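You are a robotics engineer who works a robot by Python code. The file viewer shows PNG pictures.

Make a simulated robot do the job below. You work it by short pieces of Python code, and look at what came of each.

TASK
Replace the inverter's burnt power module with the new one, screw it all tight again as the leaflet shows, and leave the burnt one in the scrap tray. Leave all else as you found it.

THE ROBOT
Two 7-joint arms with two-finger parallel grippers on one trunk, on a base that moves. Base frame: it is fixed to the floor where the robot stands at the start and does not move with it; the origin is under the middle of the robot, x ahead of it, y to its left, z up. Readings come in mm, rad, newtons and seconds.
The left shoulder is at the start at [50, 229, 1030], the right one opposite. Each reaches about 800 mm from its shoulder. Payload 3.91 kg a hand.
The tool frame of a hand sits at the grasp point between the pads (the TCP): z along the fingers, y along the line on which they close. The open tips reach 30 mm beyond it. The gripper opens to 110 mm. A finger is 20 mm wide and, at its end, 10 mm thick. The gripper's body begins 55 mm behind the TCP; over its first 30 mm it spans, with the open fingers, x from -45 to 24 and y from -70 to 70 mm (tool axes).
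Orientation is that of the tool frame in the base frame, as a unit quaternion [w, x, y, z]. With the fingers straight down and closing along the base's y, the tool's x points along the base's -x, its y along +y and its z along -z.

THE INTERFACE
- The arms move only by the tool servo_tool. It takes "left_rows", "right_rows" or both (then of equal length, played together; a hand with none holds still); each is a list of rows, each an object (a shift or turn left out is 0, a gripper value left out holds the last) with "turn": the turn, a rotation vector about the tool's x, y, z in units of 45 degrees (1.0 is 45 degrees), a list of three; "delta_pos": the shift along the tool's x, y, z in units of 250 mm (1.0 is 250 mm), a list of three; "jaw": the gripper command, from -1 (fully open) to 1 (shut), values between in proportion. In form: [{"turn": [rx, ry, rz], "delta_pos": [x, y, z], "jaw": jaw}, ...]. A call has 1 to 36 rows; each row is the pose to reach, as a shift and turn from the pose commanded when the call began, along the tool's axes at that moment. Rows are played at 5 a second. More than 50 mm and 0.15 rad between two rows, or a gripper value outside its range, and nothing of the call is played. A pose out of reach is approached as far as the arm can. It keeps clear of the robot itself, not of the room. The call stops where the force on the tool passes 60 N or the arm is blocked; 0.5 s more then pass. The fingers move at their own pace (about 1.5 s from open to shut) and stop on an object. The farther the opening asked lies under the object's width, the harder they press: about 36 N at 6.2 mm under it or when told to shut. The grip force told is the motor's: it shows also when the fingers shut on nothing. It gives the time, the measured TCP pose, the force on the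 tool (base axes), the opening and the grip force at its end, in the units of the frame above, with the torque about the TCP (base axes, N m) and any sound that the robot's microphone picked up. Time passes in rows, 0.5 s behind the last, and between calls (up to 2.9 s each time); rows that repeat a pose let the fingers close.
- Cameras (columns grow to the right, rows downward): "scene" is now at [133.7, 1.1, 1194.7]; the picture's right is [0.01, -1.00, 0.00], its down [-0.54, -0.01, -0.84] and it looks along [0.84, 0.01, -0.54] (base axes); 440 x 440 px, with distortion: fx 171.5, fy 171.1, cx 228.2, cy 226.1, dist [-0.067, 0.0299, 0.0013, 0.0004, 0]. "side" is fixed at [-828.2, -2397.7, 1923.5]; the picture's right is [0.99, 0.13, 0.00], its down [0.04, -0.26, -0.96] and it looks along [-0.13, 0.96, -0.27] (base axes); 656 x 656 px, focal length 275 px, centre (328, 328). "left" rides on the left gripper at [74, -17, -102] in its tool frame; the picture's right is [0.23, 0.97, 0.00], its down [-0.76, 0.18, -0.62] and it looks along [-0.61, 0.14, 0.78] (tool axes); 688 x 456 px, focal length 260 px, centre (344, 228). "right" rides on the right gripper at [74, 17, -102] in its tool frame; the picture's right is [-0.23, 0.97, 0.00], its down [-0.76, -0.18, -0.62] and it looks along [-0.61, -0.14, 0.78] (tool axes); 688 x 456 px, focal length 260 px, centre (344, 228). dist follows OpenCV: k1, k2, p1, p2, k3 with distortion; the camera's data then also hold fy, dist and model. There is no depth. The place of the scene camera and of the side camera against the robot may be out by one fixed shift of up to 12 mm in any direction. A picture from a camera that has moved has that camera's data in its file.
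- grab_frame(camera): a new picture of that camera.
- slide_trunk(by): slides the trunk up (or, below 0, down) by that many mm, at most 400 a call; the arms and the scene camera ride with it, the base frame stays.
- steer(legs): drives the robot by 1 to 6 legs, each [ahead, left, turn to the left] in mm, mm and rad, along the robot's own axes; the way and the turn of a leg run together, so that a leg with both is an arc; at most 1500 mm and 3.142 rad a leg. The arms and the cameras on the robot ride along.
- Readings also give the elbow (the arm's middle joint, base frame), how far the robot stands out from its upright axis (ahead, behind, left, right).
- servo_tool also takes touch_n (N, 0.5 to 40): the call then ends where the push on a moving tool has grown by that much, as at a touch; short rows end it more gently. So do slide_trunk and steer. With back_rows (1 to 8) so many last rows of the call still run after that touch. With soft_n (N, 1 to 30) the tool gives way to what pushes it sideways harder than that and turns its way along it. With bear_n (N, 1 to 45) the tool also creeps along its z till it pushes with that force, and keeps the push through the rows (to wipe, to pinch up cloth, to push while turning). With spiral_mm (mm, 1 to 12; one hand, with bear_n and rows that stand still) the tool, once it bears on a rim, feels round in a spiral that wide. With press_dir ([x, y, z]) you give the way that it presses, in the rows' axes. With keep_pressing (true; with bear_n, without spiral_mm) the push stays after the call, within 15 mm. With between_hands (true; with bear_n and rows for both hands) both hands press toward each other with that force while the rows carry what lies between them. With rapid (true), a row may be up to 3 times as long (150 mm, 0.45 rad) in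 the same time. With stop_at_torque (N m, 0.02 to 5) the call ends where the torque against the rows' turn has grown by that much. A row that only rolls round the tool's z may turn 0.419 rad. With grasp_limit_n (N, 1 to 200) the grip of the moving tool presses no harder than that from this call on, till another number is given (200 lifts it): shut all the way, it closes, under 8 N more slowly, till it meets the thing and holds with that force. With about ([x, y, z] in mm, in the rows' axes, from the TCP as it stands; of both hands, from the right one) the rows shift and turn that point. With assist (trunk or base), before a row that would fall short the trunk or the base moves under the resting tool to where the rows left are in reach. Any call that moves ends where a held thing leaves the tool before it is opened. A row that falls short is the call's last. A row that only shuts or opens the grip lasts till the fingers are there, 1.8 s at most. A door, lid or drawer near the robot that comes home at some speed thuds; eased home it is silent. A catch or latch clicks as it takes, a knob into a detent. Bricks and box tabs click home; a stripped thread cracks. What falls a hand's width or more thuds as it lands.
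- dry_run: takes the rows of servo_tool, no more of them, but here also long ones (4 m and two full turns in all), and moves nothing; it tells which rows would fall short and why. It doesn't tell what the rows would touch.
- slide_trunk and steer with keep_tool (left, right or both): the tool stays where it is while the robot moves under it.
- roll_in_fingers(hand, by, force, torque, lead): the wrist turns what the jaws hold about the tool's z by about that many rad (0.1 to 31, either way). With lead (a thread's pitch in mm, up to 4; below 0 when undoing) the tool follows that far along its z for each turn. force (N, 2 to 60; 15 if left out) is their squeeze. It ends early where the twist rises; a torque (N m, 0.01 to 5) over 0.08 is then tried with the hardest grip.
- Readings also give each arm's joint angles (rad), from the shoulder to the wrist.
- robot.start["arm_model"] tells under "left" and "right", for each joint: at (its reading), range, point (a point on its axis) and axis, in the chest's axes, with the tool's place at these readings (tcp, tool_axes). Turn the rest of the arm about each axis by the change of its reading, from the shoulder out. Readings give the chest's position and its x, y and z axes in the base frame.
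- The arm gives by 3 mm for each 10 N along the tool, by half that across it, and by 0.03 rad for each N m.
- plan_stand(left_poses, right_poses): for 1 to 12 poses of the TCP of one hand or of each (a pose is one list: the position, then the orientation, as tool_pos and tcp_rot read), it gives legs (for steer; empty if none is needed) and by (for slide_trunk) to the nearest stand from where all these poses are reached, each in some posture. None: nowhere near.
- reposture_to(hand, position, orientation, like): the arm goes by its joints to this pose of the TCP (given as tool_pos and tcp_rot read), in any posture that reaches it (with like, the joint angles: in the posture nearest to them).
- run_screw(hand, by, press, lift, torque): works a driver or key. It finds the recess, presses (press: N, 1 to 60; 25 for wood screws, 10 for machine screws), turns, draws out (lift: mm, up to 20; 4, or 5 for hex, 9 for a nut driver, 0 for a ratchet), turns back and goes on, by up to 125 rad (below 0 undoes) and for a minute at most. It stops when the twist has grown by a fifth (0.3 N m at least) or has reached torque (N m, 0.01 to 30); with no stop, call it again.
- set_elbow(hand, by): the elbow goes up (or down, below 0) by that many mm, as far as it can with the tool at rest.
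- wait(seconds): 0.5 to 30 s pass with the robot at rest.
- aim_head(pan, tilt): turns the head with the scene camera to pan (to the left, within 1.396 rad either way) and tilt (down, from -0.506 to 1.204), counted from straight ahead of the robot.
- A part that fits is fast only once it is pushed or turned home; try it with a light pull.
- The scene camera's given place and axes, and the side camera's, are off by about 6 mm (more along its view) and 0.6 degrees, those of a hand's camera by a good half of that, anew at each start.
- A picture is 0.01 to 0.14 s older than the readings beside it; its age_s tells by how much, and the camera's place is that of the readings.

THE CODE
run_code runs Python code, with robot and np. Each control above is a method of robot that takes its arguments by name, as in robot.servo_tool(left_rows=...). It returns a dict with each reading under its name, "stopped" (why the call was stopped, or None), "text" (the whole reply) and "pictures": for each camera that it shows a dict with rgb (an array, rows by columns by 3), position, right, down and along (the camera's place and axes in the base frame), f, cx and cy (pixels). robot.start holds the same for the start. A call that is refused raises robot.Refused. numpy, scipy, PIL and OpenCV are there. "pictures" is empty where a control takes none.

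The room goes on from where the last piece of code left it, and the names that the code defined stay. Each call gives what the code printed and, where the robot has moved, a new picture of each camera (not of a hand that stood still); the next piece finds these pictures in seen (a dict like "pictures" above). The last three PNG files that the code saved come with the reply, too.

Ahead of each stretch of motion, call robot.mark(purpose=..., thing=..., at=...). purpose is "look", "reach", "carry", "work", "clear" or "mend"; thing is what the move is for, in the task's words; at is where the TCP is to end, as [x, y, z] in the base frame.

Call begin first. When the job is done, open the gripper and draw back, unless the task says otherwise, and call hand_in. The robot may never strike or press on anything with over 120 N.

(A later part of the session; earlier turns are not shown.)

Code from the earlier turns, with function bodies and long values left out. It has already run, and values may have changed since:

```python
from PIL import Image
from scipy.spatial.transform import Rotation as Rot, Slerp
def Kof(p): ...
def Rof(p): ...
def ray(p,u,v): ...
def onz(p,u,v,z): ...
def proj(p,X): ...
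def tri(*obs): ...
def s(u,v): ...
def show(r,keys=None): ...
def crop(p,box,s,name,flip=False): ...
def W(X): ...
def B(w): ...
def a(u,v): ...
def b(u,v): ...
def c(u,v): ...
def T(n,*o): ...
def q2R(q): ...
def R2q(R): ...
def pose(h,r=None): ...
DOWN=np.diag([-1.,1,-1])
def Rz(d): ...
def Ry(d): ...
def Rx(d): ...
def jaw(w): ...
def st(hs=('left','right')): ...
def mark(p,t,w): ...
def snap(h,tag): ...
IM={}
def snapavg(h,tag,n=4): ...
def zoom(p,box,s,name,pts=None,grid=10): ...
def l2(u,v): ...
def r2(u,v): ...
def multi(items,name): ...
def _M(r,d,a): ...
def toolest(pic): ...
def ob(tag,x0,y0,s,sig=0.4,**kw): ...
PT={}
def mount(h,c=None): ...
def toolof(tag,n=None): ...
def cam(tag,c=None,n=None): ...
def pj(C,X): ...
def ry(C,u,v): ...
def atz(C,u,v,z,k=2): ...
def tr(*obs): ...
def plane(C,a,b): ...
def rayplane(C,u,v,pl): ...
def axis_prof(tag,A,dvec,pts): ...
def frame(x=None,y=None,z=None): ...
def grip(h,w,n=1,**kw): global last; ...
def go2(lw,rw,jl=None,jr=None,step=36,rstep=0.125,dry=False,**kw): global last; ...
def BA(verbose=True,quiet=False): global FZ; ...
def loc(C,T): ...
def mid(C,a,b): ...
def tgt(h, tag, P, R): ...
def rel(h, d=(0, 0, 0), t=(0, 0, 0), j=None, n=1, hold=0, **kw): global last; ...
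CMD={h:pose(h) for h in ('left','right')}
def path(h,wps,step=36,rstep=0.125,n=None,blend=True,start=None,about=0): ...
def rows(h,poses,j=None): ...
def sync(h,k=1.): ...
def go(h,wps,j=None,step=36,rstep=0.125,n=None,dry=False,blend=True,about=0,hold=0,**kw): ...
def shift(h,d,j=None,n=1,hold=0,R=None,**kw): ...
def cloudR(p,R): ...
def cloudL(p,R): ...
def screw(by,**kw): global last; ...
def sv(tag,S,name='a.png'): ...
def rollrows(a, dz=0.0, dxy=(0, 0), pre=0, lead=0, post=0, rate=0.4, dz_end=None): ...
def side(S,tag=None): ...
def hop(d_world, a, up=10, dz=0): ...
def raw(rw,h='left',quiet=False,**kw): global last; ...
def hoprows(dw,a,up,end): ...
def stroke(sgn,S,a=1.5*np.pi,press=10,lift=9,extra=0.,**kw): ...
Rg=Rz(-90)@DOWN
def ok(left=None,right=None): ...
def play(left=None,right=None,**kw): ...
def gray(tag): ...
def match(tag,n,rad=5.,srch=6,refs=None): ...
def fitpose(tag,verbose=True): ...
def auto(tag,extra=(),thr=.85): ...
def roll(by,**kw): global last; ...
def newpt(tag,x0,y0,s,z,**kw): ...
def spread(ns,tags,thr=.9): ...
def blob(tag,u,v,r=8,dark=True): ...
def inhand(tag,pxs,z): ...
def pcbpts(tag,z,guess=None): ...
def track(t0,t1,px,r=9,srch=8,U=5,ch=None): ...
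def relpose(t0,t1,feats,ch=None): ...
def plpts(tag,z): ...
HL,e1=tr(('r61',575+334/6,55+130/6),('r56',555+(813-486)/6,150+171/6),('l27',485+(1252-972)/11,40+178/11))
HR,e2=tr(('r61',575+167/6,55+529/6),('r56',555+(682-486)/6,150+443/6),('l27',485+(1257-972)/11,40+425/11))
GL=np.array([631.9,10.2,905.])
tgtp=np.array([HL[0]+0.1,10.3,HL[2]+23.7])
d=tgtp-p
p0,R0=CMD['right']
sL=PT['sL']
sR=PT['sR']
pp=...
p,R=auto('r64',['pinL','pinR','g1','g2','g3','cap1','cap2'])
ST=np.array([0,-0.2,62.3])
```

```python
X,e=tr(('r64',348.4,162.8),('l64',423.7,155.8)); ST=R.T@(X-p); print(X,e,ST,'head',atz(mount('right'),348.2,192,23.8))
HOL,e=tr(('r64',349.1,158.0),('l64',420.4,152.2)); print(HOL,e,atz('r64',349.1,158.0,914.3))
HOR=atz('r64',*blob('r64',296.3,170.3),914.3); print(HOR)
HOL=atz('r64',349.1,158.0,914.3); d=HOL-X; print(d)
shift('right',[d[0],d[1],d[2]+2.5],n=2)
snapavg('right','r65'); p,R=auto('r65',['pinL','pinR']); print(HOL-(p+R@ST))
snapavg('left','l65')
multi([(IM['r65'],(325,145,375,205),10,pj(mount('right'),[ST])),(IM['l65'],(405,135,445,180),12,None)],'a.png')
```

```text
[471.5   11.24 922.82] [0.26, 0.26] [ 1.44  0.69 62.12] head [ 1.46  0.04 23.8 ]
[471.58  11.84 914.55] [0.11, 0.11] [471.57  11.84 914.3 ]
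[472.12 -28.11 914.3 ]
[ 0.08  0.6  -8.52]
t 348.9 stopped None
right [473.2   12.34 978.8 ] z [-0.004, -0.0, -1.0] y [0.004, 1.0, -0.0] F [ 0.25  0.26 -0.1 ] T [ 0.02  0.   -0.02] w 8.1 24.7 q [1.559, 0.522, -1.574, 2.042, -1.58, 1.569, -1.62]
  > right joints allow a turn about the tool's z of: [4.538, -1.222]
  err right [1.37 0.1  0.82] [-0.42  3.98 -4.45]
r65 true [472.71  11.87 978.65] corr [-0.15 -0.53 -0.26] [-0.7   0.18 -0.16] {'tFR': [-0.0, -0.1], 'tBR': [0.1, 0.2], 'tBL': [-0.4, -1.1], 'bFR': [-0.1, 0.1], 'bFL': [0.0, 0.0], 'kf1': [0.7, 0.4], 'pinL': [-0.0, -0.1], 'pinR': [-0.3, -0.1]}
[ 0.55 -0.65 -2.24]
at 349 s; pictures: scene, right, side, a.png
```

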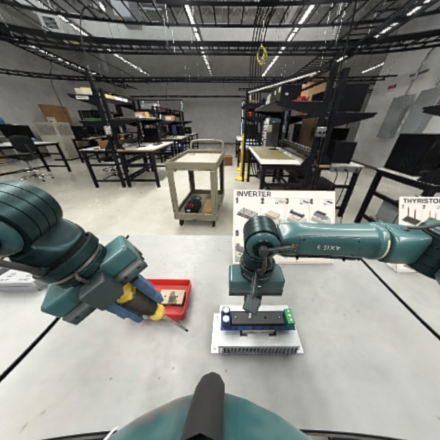

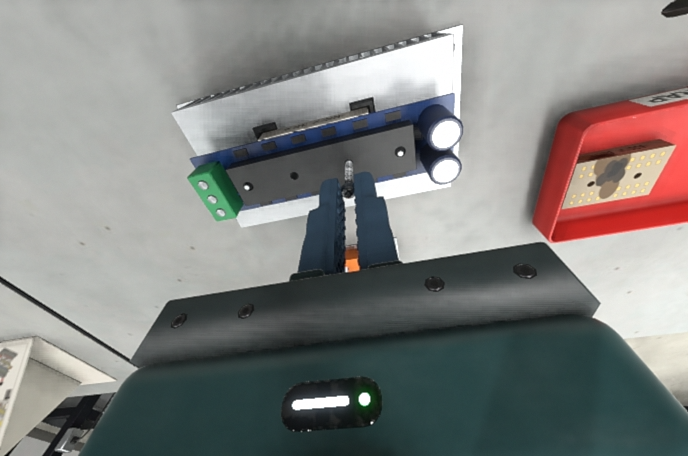

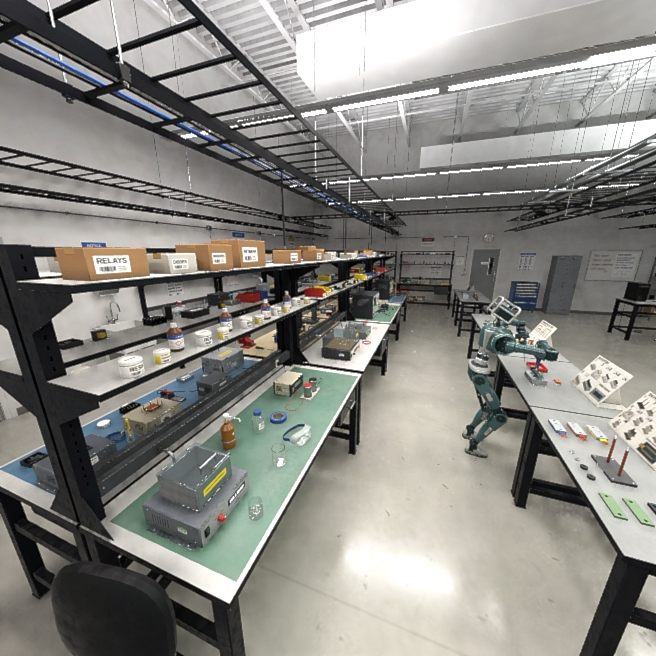

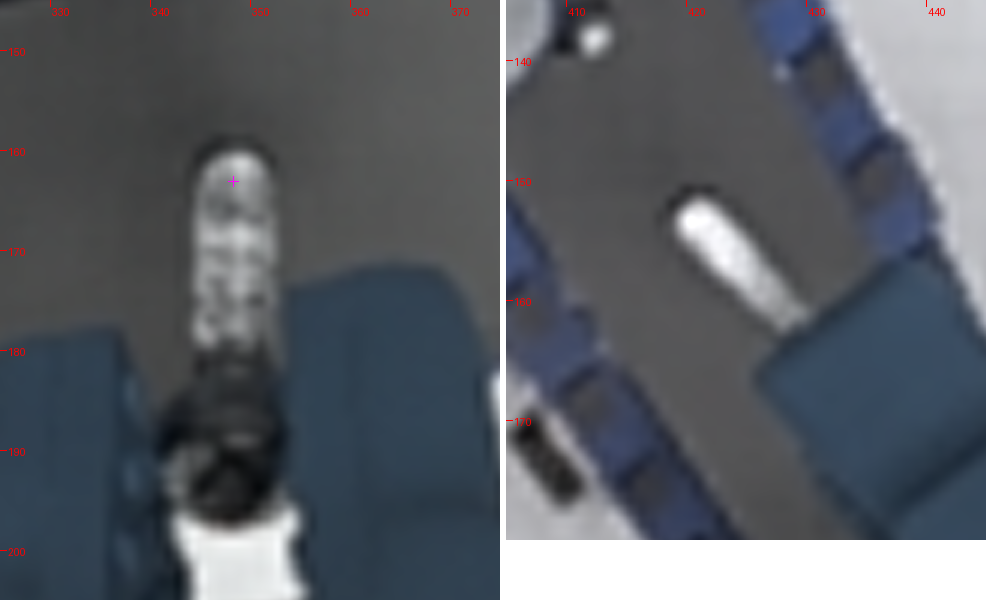

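```python
c0,Rc=CMD['right']; dd=np.array([0.5,-0.6,0])
play(right=[(c0+dd,Rc)]+[(c0+dd+[0,0,-z],Rc) for z in (1.5,3,5,8,11,14,17,20,24,28,31,34,37)],touch_n=3)
snapavg('right','r66'); p,R=auto('r66',['pinL','pinR']); print('tip',p+R@ST)
snapavg('left','l66')
multi([(IM['r66'],(325,145,375,205),10,pj(mount('right'),[ST])),(IM['l66'],(405,135,445,180),12,None)],'a.png')
```

```text
t 352.2 stopped stopped in row 14 (right hand): the force on the tool changed by as much as was asked; the commanded pose now lies on the row's line, as far along as the tool got
right [472.95  11.58 947.5 ] z [-0.004, -0.0, -1.0] y [0.004, 1.0, -0.0] F [-0.47 -0.2  -0.1 ] T [-0.04  0.02 -0.02] w 8.1 24.8 q [1.501, 0.518, -1.621, 2.035, -1.66, 1.524, -1.62]
  > right joints allow a turn about the tool's z of: [4.712, -1.396]
  > stopped in row 14 (right hand): the force on the tool changed by as much as was asked; the commanded pose now lies on the row's line, as far along as the tool got
  err right [ 0.63 -0.07  6.52] [-0.42  3.98 -4.45]
r66 true [472.81  11.86 946.68] corr [-0.17 -0.31 -0.13] [ 0.07 -0.18  0.2 ] {'tFR': [-0.1, -0.1], 'tBR': [-0.2, -0.1], 'bFR': [0.1, 0.4], 'bFL': [0.1, -0.1], 'kf1': [0.1, 0.2], 'pinL': [-0.1, -0.2], 'pinR': [-0.0, -0.0]}
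tip [471.13  12.49 884.57]
at 352 s; pictures: scene, right, side, a.png
```

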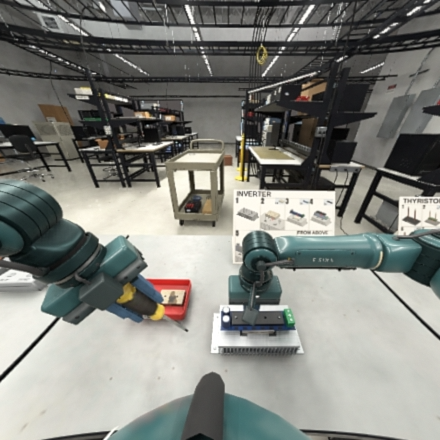

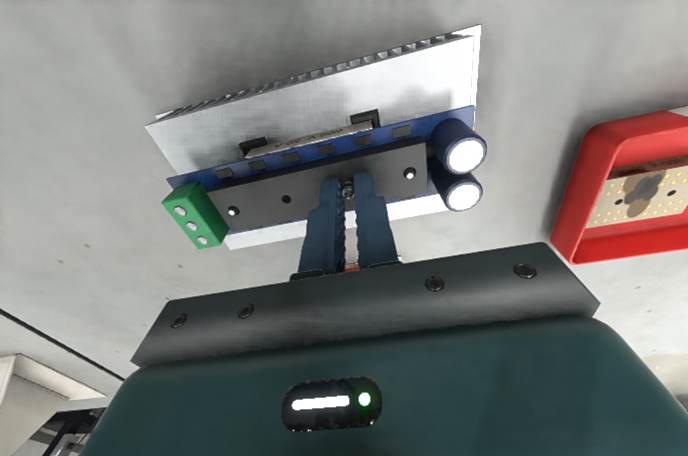

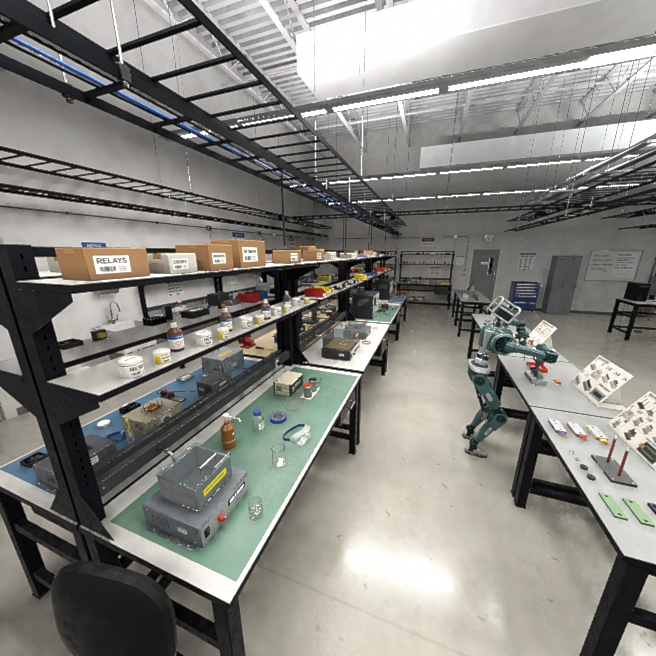

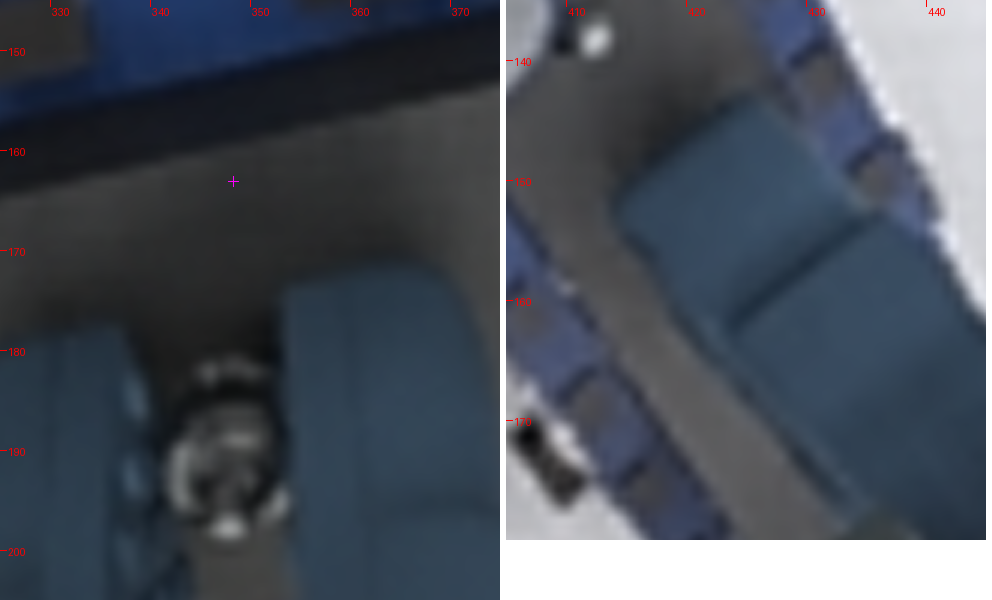

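```python
mark('work','left screw',pose('right')[0]+[0,0,-2])
dl=CMD['right'][1].T@np.array([.5,-.7,0]); dp=[float(dl[0])/250,float(dl[1])/250,0]
rw=[{'delta_pos':dp}]*2+[dict(r,delta_pos=dp) for r in rollrows(4.4,rate=0.3)]
raw(rw,h='right',bear_n=4,stop_at_torque=0.15,about=[1.45,0.3,40.])
snapavg('right','r67'); p,R=auto('r67',['pinL','pinR']); print('tip',p+R@ST,'head',p+R@[1.46,0,23.8])
multi([(IM['r67'],(325,155,375,215),10,pj(mount('right'),[[1.46,0,23.8]]))],'a.png')
```

```text
t 356.2 stopped None
right [470.62  14.35 947.  ] z [-0.003, -0.001, -1.0] y [-0.953, -0.303, 0.003] F [1.34 0.9  2.3 ] T [ 0.06 -0.01  0.02] w 8.1 23.6 q [1.285, 0.503, -1.395, 2.039, -1.777, 1.716, 2.758]
  > right joints allow a turn about the tool's z of: [0.349, -5.76]
r67 true [471.31  12.6  946.13] corr [ 0.28 -0.94  0.03] [0.54 0.27 4.07] {'tBL': [0.3, -0.2], 'qFL': [0.3, 0.8], 'qFR': [0.1, -0.0], 'sp4': [-0.1, -0.0], 'kb1': [-0.2, 0.7], 'pinR': [-0.1, -0.5]}
tip [470.88  10.96 884.02] head [471.67  11.19 922.33]
at 356 s; pictures: scene, right, side, a.png
```

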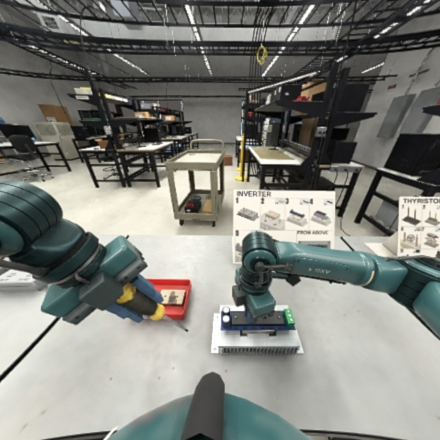

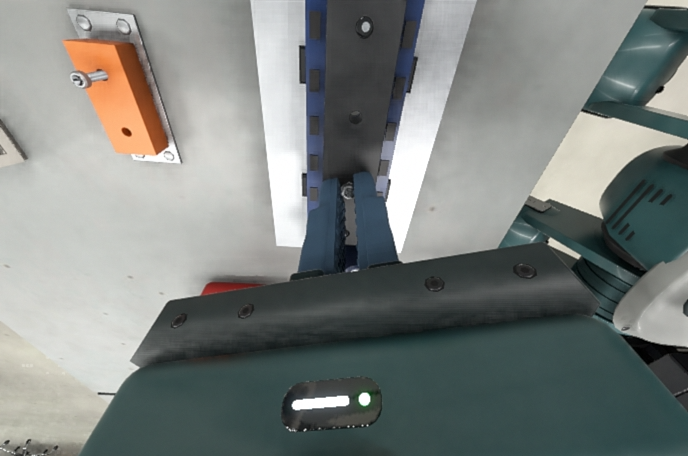

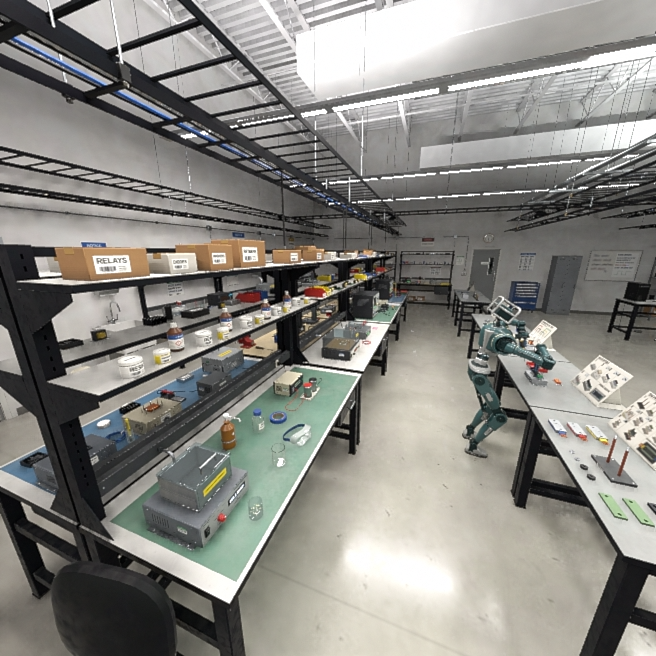

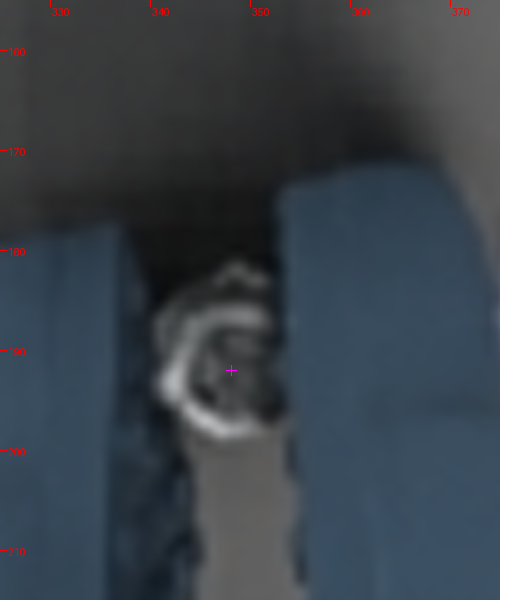

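```python
z0=pose('right')[0][2]
raw([{'delta_pos':[0,0,-z/250]} for z in (2,4,6,8)],h='right',touch_n=7)
print(pose('right')[0][2]-z0)
```

```text
t 357.6 stopped stopped in row 4 (right hand): the force on the tool changed by as much as was asked; the commanded pose now lies on the row's line, as far along as the tool got
right [470.62  14.35 947.  ] z [-0.003, -0.001, -1.0] y [-0.953, -0.303, 0.003] F [-0.43  0.11  0.2 ] T [-0.01 -0.02  0.02] w 8.1 24.9 q [1.285, 0.503, -1.395, 2.039, -1.777, 1.716, 2.758]
  > right joints allow a turn about the tool's z of: [0.349, -5.76]
  > stopped in row 4 (right hand): the force on the tool changed by as much as was asked; the commanded pose now lies on the row's line, as far along as the tool got
0.0
at 358 s; pictures: scene, side
```

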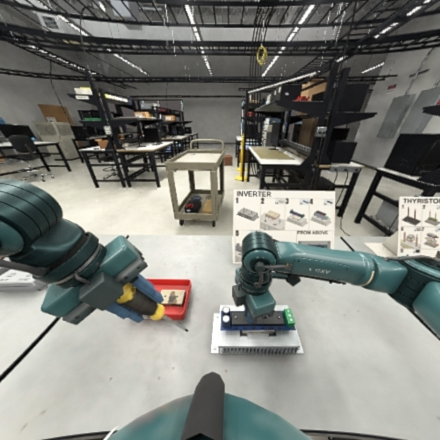

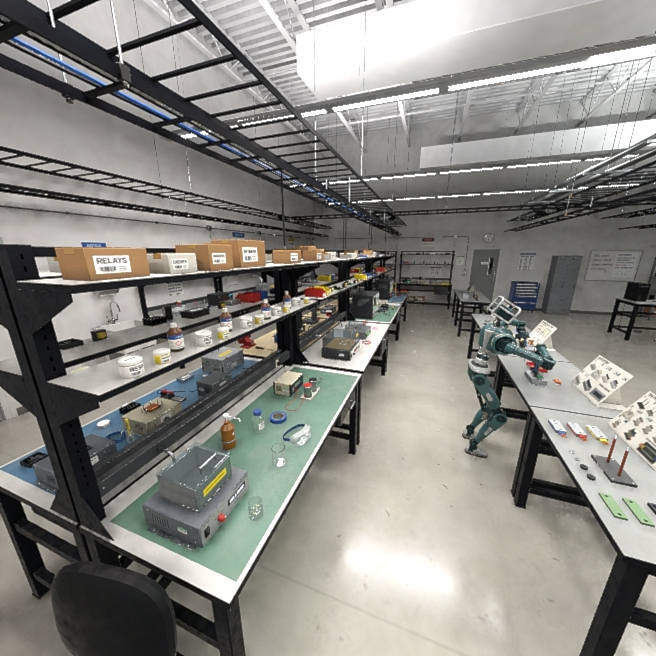

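```python
mark('clear','left screw',pose('right')[0]+[0,0,30])
grip('right',18)
p0,R0=CMD['right']; GR=np.array([631.3,-26.3,904.8])
mark('reach','right screw',GR)
pp=path('right',[(p0+[0,0,30],R0),(np.array([515,2,982.]),Rz(-170)@DOWN),(np.array([570,-12,975.]),Rz(-85)@DOWN),(GR+[-5,0,48],DOWN),(GR+[0,0,16],DOWN)],step=22,rstep=.28)
print(len(pp))
play(right=pp,rapid=True)
snapavg('right','r68'); snapavg('left','l68'); p,R=auto('r68',['hL'])
multi([(IM['r68'],(290,110,430,220),6,pj(cam('r68'),[PT['hL'],HR])),(IM['l68'],(400,135,450,185),10,None)],'a.png')
```

```text
t 358.3 stopped None
right [470.75  12.33 947.  ] z [-0.003, -0.001, -1.0] y [-0.953, -0.302, 0.003] F [-0.01  0.51  0.7 ] T [0.03 0.01 0.  ] w 17.9 0.0 q [1.285, 0.506, -1.393, 2.04, -1.777, 1.716, 2.756]
  > right joints allow a turn about the tool's z of: [0.349, -5.76]
21
Traceback (most recent call last):
  File "code94", line 8, in <module>
    play(right=pp,rapid=True)
    ~~~~^^^^^^^^^^^^^^^^^^^^^
  File "code46", line 8, in play
    if not kw.get('dry'): ok(left,right)
                          ~~^^^^^^^^^^^^
  File "code46", line 5, in ok
    if 'every row' not in t: raise RuntimeError(t)
                             ^^^^^^^^^^^^^^^^^^^^^
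RuntimeError: right hand would fall short: row 14, 15, 16, 17, 18, 19, 20, 21 (row 14: joint 3, 7 at its end (1 is at the shoulder); short by 3.0 mm and 2.182 rad; another posture of the arm reaches the last pose; with assist the robot looks for a place from which the rows are in reach)
at 358 s; pictures: scene, right, side
```

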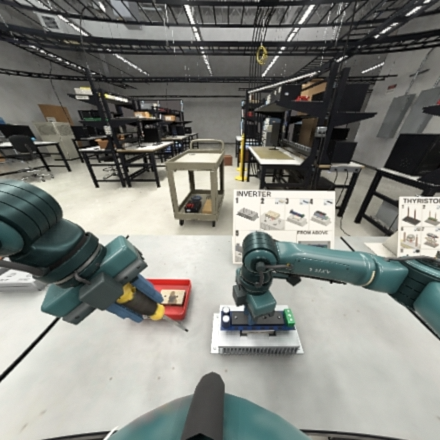

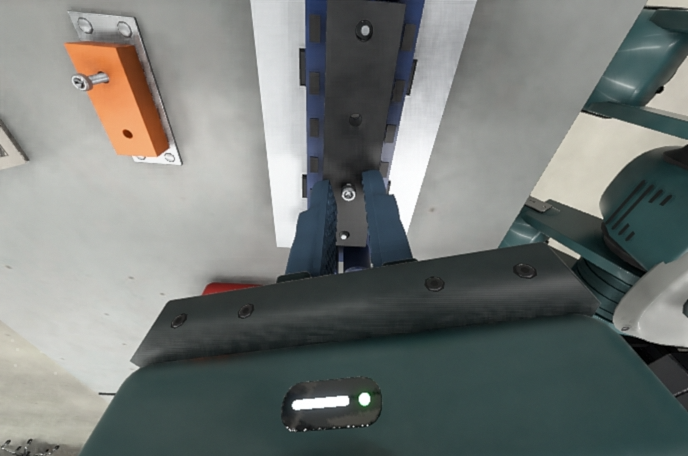

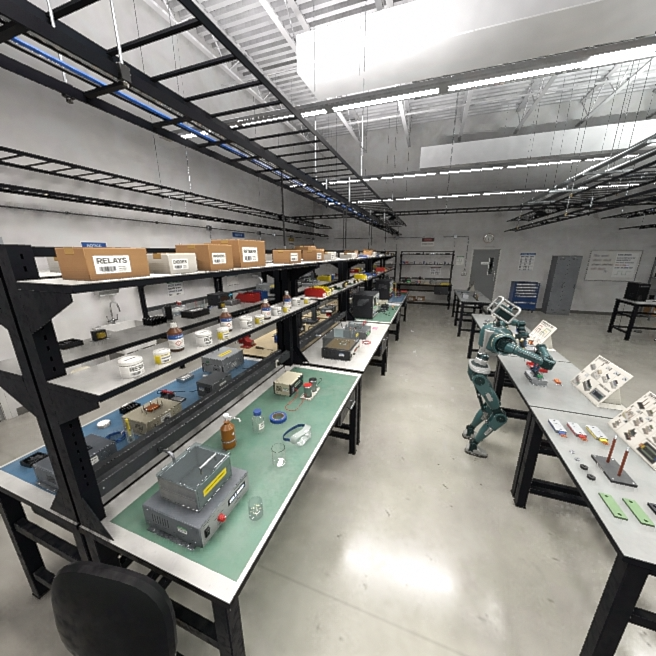

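```python
def rows(h,poses,j=None):
    p0,R0=CMD[h]; out=[]; pv=np.zeros(3)
    for i,(p,R) in enumerate(poses):
        v=Rot.from_matrix(R0.T@R).as_rotvec(); a_=np.linalg.norm(v)
        if a_>1e-6:
            v2=v-2*np.pi*v/a_
            if np.linalg.norm(v2-pv)<np.linalg.norm(v-pv): v=v2
        pv=v
        r={'delta_pos':[float(x) for x in R0.T@(p-p0)/250],'turn':[float(x) for x in v/(np.pi/4)]}
        jj=(j[i] if i<len(j) else j[-1]) if isinstance(j,list) else j
        if jj is not None: r['jaw']=jaw(jj)
        out.append(r)
    return out
play(right=pp,rapid=True)
snapavg('right','r68'); snapavg('left','l68'); p,R=auto('r68',['hL'])
multi([(IM['r68'],(290,110,430,220),6,pj(cam('r68'),[PT['hL'],HR])),(IM['l68'],(400,135,450,185),10,None)],'a.png')
```

```text
t 362.9 stopped None
right [633.34 -26.43 919.2 ] z [-0.006, -0.003, -1.0] y [-0.004, 1.0, -0.003] F [ 0.55 -0.19  0.1 ] T [-0.02  0.01  0.01] w 17.9 0.0 q [1.4, 0.431, -1.515, 1.395, -1.717, 1.532, -2.185]
  > right joints allow a turn about the tool's z of: [5.236, -0.698]
  err right [ 2.04 -0.13 -1.6 ] [-2.62  5.75  3.71]
r68 true [631.8  -26.56 919.93] corr [-1.12 -0.41  0.08] [ 0.05  0.21 -0.24] {'qFL': [0.3, 0.1], 'qFR': [-0.2, -0.1], 'hL': [-0.3, -0.1]}
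at 363 s; pictures: scene, right, side, a.png
```

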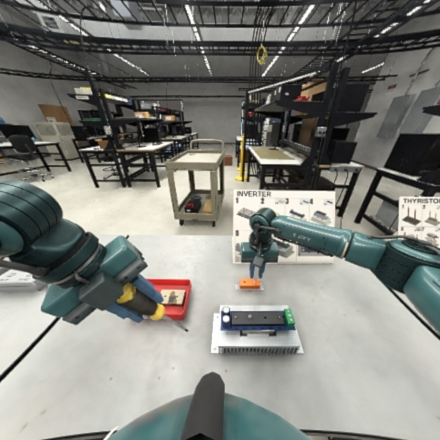

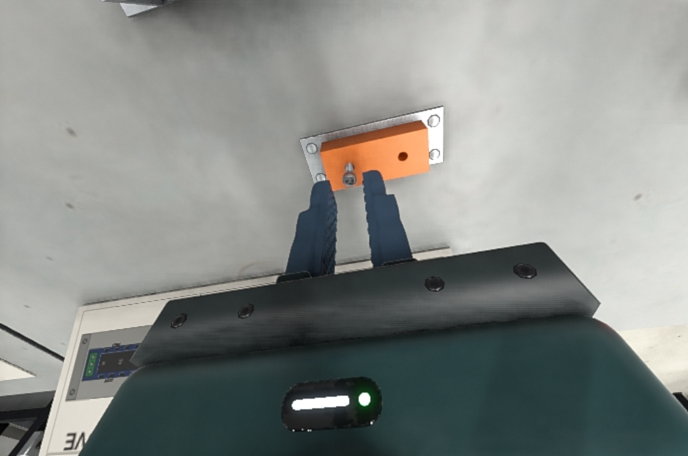

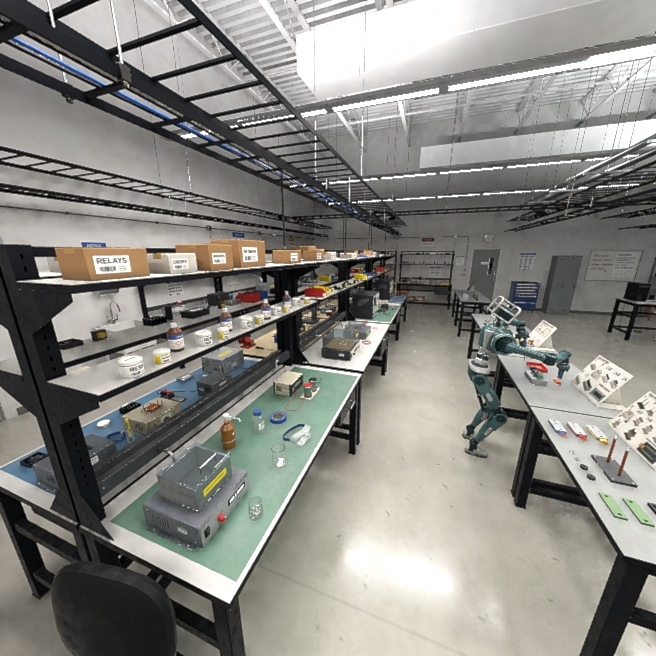

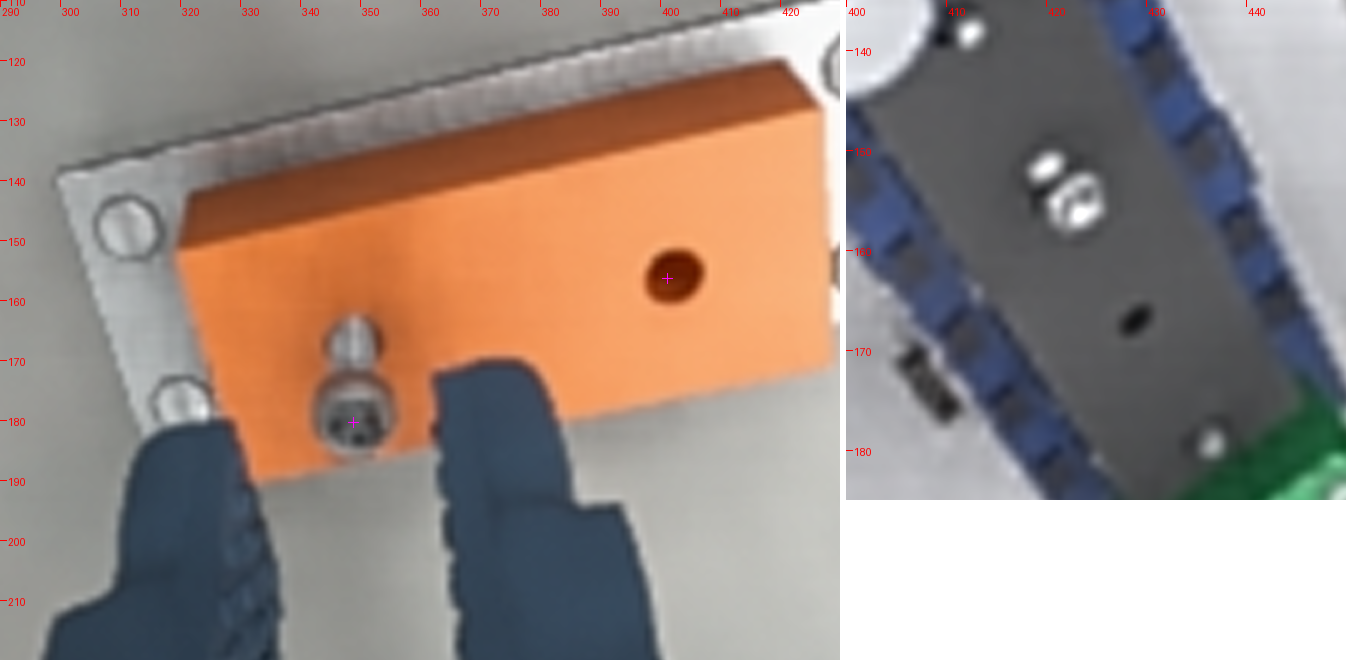

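```python
o=atz(mount('right'),349.0,180.3,p[2]-HR[2]); print(o); d=R@(o-[0,0.2,23.7]); print(d)
pp=path('right',[(CMD['right'][0]+d+[-0.3,0,0],Rot.from_rotvec([.002,-.002,0]).as_matrix()@DOWN)],n=3); pp+=[pp[-1]]
play(right=pp,jr=[18,18,15,0],grasp_limit_n=15)
snapavg('right','r69')
p0,R0=CMD['right']
mark('carry','right screw',[sR[0],sR[1],946])
pp=path('right',[(p0+[0,0,26],R0)],n=5,blend=False)[:-1]
pp+=path('right',[(p0+[0,0,45],R0),(np.array([560,sR[1],995.]),DOWN),(np.array([sR[0]+8,sR[1],998.]),DOWN),(np.array([sR[0],sR[1],984.]),DOWN)],start=pp[-1],step=30)
play(right=pp)
snapavg('right','r70');snapavg('left','l70'); p,R=auto('r70',['pinL','pinR']); auto('l70',['pinL','pinR'])
ST=np.array([0,0,62.3])
multi([(IM['r69'],(325,160,375,210),8,pj(mount('right'),[[0,0,23.8]])),(IM['r70'],(320,140,380,210),8,pj(mount('right'),[ST,[0,0,23.8]])),(IM['l70'],(410,145,460,205),9,pj(cam('l70'),[p+R@ST]))],'a.png')
```

```text
[ 0.68  0.58 38.97]
[ -0.78   0.35 -15.27]
t 364.6 stopped None
right [631.99 -27.74 904.8 ] z [0.004, -0.004, -1.0] y [-0.002, 1.0, -0.004] F [-0.3   0.45 -0.2 ] T [0.05 0.03 0.01] w 8.2 26.1 q [1.377, 0.433, -1.529, 1.398, -1.744, 1.501, -2.18]
  > right joints allow a turn about the tool's z of: [5.236, -0.698]
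  err right [ 1.77 -1.79 -0.73] [-5.55 -2.4   1.72]
t 367.7 stopped None
right [473.52 -28.6  982.7 ] z [-0.002, -0.002, -1.0] y [0.0, 1.0, -0.002] F [0.08 0.12 0.5 ] T [ 0.   -0.02  0.  ] w 8.1 25.8 q [1.477, 0.66, -1.468, 2.112, -1.611, 1.649, -1.7]
  > right joints allow a turn about the tool's z of: [4.712, -1.222]
  err right [ 1.78 -0.46 -1.3 ] [-2.2   1.78 -0.48]
r70 true [472.71 -29.75 982.97] corr [-0.23 -0.91  0.78] [0.28 0.38 0.89] {'tBR': [0.0, 0.1], 'tBL': [0.5, -0.5], 'bFR': [-0.1, 0.3], 'bFL': [0.1, -0.1], 'qFR': [-0.1, -0.1], 'kf1': [0.1, 0.2], 'pinL': [-0.3, 0.2], 'pinR': [-0.3, -0.2]}
l70 true [ 399.7   218.01 1089.38] corr [0.68 0.51 0.09] [ 0.6  -0.23  0.43] {'tFR': [-0.2, 0.5], 'tFL': [0.0, -0.0], 'tBR': [-0.1, 0.1], 'tBL': [0.1, -0.0], 'bBL': [-0.1, 0.0], 'qFL': [0.0, 0.2], 'qFR': [-0.2, -0.3], 'oFL': [0.0, -0.0], 'qb1': [0.0, -0.5], 'sp4': [-0.1, -0.1], 'kf1': [0.2, 0.1], 'pinL': [0.2, -0.0]}
at 368 s; pictures: scene, right, side, a.png
```

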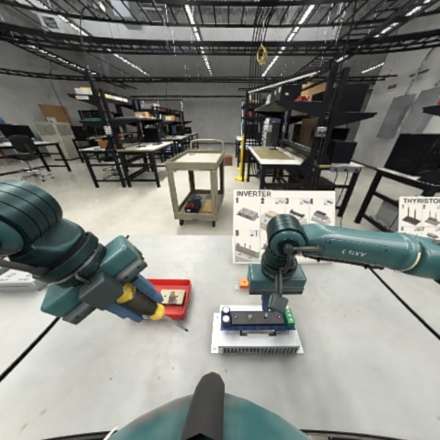

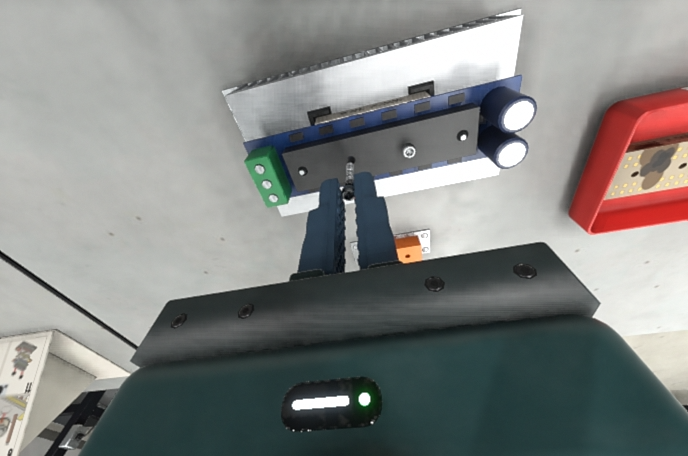

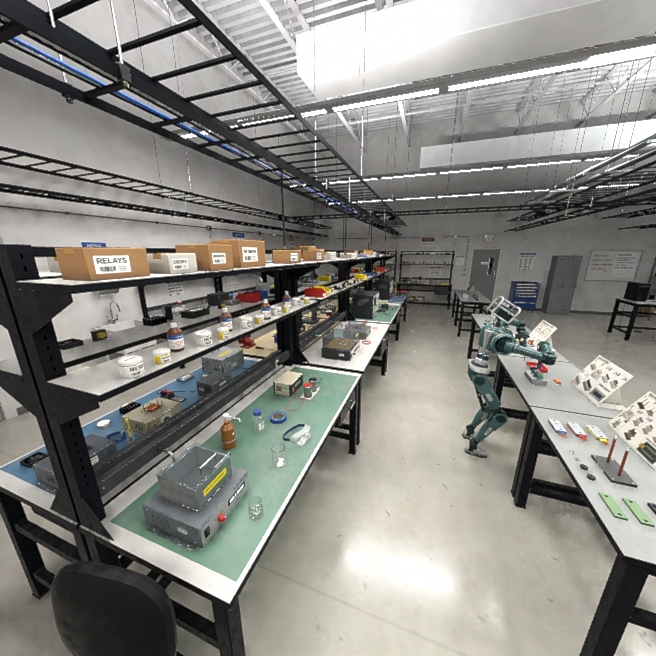

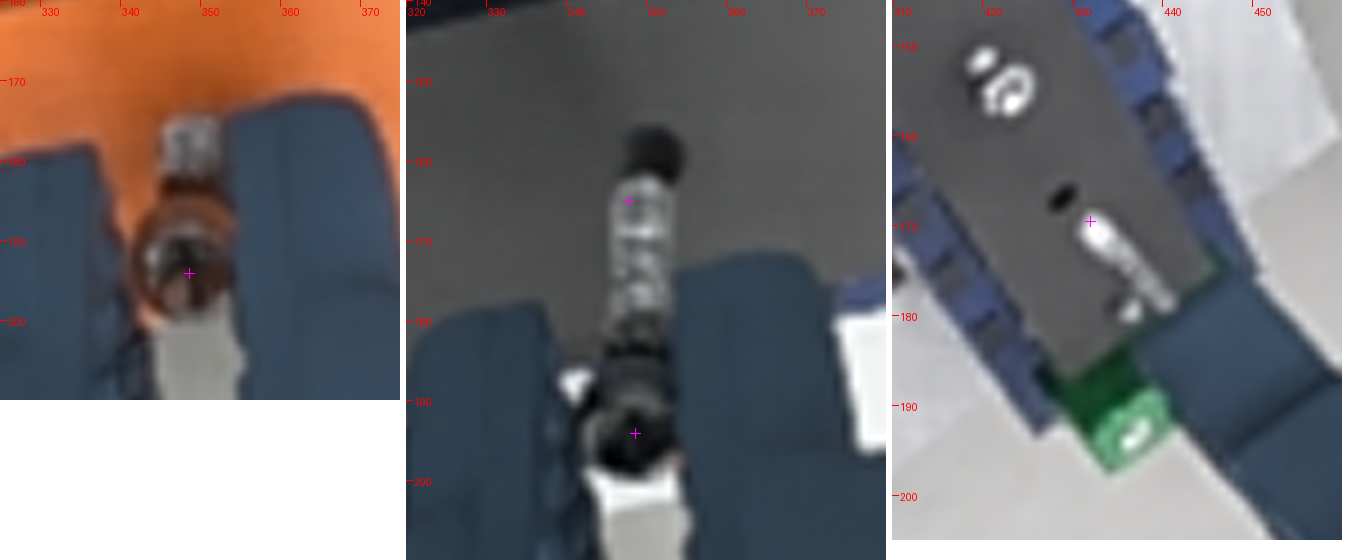

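```python
import inspect
st()
np.set_printoptions(precision=3,suppress=True)
print(R, CMD['right'], pose('right'))
multi([(IM['r70'],(325,140,375,210),10,None),(IM['l70'],(405,125,455,195),10,None)],'a.png')
Image.fromarray(np.hstack([IM['r70']['rgb'],IM['l70']['rgb']])).save('b.png')
```

```text
t 367.7 stopped None
left [ 399.62  218.27 1089.3 ] z [0.141, -0.377, -0.915] y [0.586, -0.714, 0.384] F [-1.03 -0.43 -1.3 ] T [ 0.   -0.01  0.  ] w 32.9 36.1 q [1.805, 1.122, -1.391, 2.499, -1.281, 1.311, 2.084]
right [473.52 -28.6  982.7 ] z [-0.002, -0.002, -1.0] y [0.0, 1.0, -0.002] F [0.08 0.12 0.5 ] T [ 0.   -0.02  0.  ] w 8.1 25.8 q [1.477, 0.66, -1.468, 2.112, -1.611, 1.649, -1.7]
  > right joints allow a turn about the tool's z of: [4.712, -1.222]
[[-1.    -0.002 -0.002]
 [-0.002  1.    -0.002]
 [ 0.002 -0.002 -1.   ]] (array([471.741, -28.143, 984.   ]), array([[-1.,  0.,  0.],
       [ 0.,  1.,  0.],
       [ 0.,  0., -1.]])) (array([473.52 , -28.604, 982.7  ]), array([[-1.   ,  0.   , -0.002],
       [ 0.   ,  1.   , -0.002],
       [ 0.002, -0.002, -1.   ]]))
at 368 s; pictures: a.png, b.png
```

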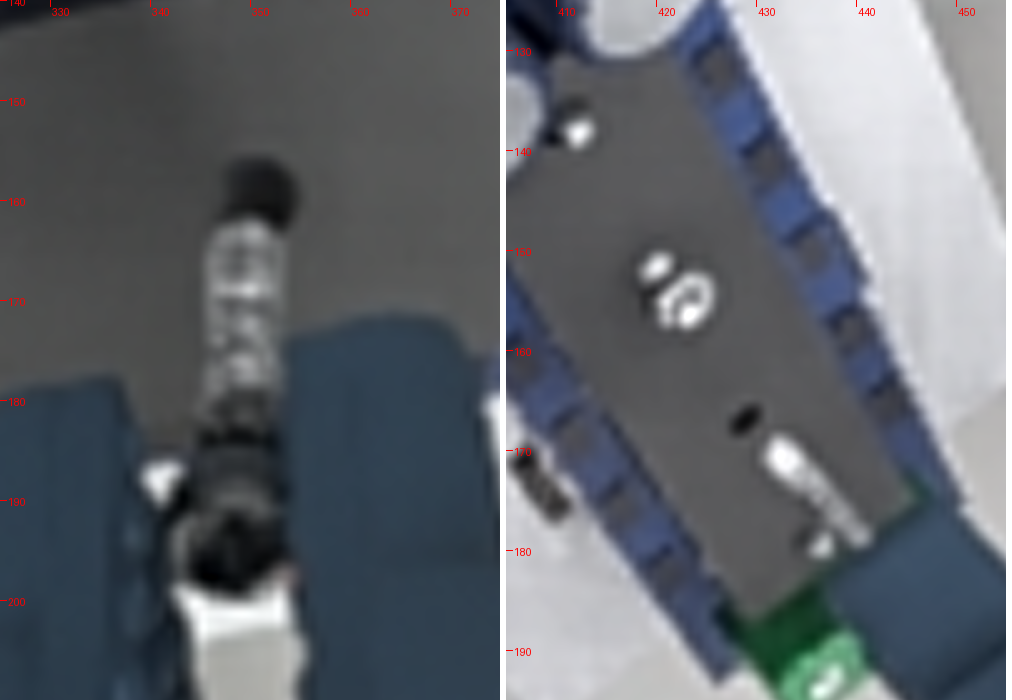

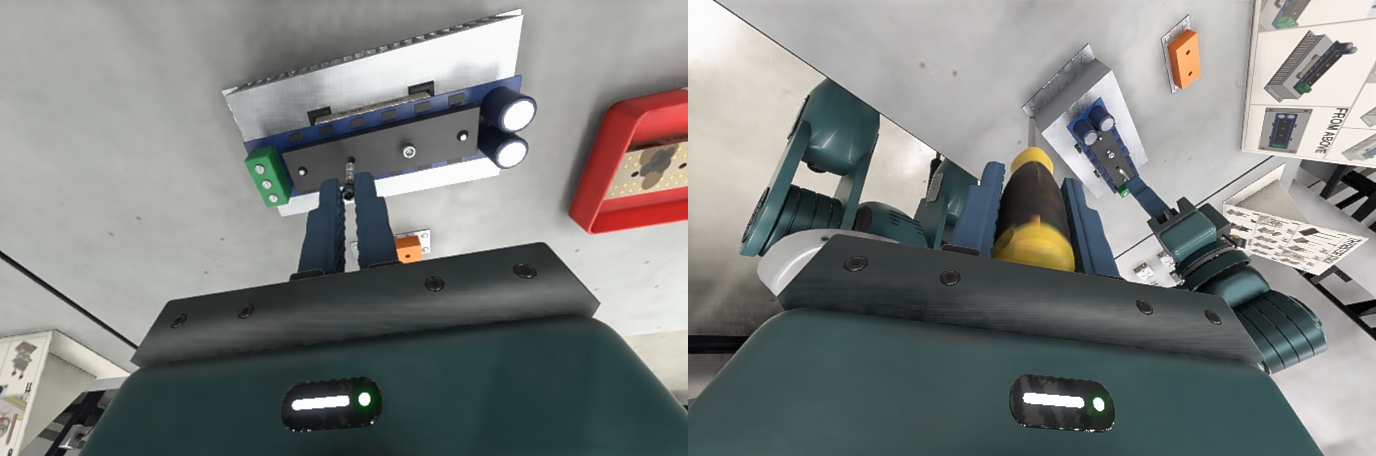

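```python
T_,e1=tr(('r70',349.6,164.2),('l70',432.0,169.8)); H_,e2=tr(('r70',351.0,159.2),('l70',428.9,166.8))
print(T_,e1,H_,e2,T_-H_)
print('tip by ST',p+R@np.array([0.4,1.4,62.2]))
for z in (919,920,921,922): print(z,atz('r70',349.6,164.2,z)-atz('r70',351,159.2,914.3), atz('l70',432,169.8,z)-atz('l70',428.9,166.8,914.3))
print(cam('r70')[0],cam('l70')[0])
print([t for t in IM][-20:])
```

```text
[471.984 -28.547 921.646] [0.28, 0.28] [471.562 -27.336 914.588] [0.15, 0.15] [ 0.422 -1.211  7.058]
tip by ST [472.155 -28.484 920.768]
919 [ 1.352 -1.378  4.7  ] [ 0.927 -4.576  4.7  ]
920 [ 0.9   -1.295  5.7  ] [ 0.766 -3.2    5.7  ]
921 [ 0.449 -1.212  6.7  ] [ 0.606 -1.824  6.7  ]
922 [-0.003 -1.129  7.7  ] [ 0.445 -0.447  7.7  ]
[ 396.183  -14.624 1088.82 ] [ 432.471  312.5   1169.598]
['r58', 'r59', 'r60', 'r61', 'l61', 'r62', 'l62', 'r63', 'r64', 'l64', 'r65', 'l65', 'r66', 'l66', 'r67', 'r68', 'l68', 'r69', 'r70', 'l70']
at 368 s; pictures: none, as the robot has not moved
```

```python
C=cam('r70')
for z in (26,28,30,45,62.2): print(z,pj(C,p+R@np.array([0,0,z])))
for tag in ('r62','r64','r65','r70'):
    print(tag,toolof(tag)[0],IM[tag]['tool'][0],IM[tag]['rd']['right_grip_width'])
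multi([(IM[t],(335,150,365,205),8,pj(cam(t),[toolof(t)[0]+toolof(t)[1]@np.array([0,0,z]) for z in (28,45,62.2)])) for t in ('r62','r64','r65','r69','r70')],'a.png')
```

```text
26 [348.623 192.191]
28 [348.574 190.442]
30 [348.526 188.728]
45 [348.196 176.902]
62.2 [347.87  165.241]
r62 [630.987  10.561 920.375] [631.316  10.064 920.8  ] 18.5
r64 [473.009  10.664 984.938] [473.505  11.388 985.4  ] 8.1
r65 [472.71   11.874 978.652] [473.196  12.344 978.8  ] 8.1
r70 [472.712 -29.753 982.97 ] [473.52  -28.604 982.7  ] 8.1
at 368 s; pictures: a.png
```

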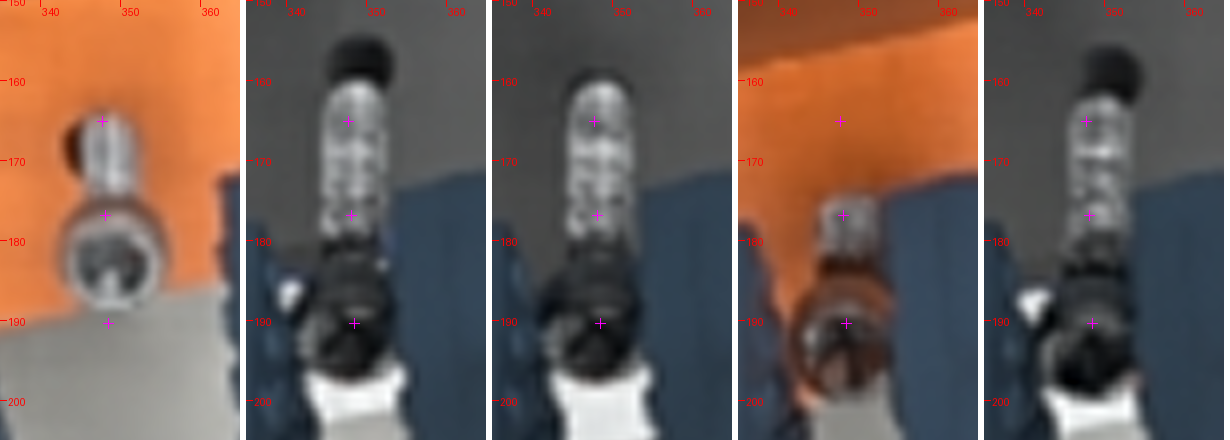

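```python
mark('carry','right screw',[471.7,-28.2,947])
shift('right',[-0.4,1.1,-4.5],n=2)
snapavg('right','r71');snapavg('left','l71');p,R=auto('r71');print(p)
multi([(IM['r71'],(325,140,375,210),10,None),(IM['l71'],(405,125,455,195),10,None)],'a.png')
```

```text
t 368.4 stopped None
right [472.794 -28.556 979.2  ] z [-0.002, -0.002, -1.0] y [-0.002, 1.0, -0.002] F [-0.209 -0.454 -0.4  ] T [-0.035 -0.028  0.01 ] w 8.1 25.6 q [1.468, 0.658, -1.473, 2.112, -1.621, 1.644, -1.698]
  > right joints allow a turn about the tool's z of: [4.712, -1.222]
  err right [ 1.452 -1.513 -0.3  ] [-2.201  1.778  1.513]
r71 true [472.375 -28.753 979.064] corr [-0.488 -0.378  0.478] [-0.467  0.33   0.644] {'tBR': [-0.1, 0.0], 'tBL': [0.2, -0.2], 'bFR': [-0.2, 0.1], 'bFL': [-0.0, -0.1], 'kf1': [0.0, 0.1]}
[472.375 -28.753 979.064]
at 368 s; pictures: scene, right, side, a.png
```

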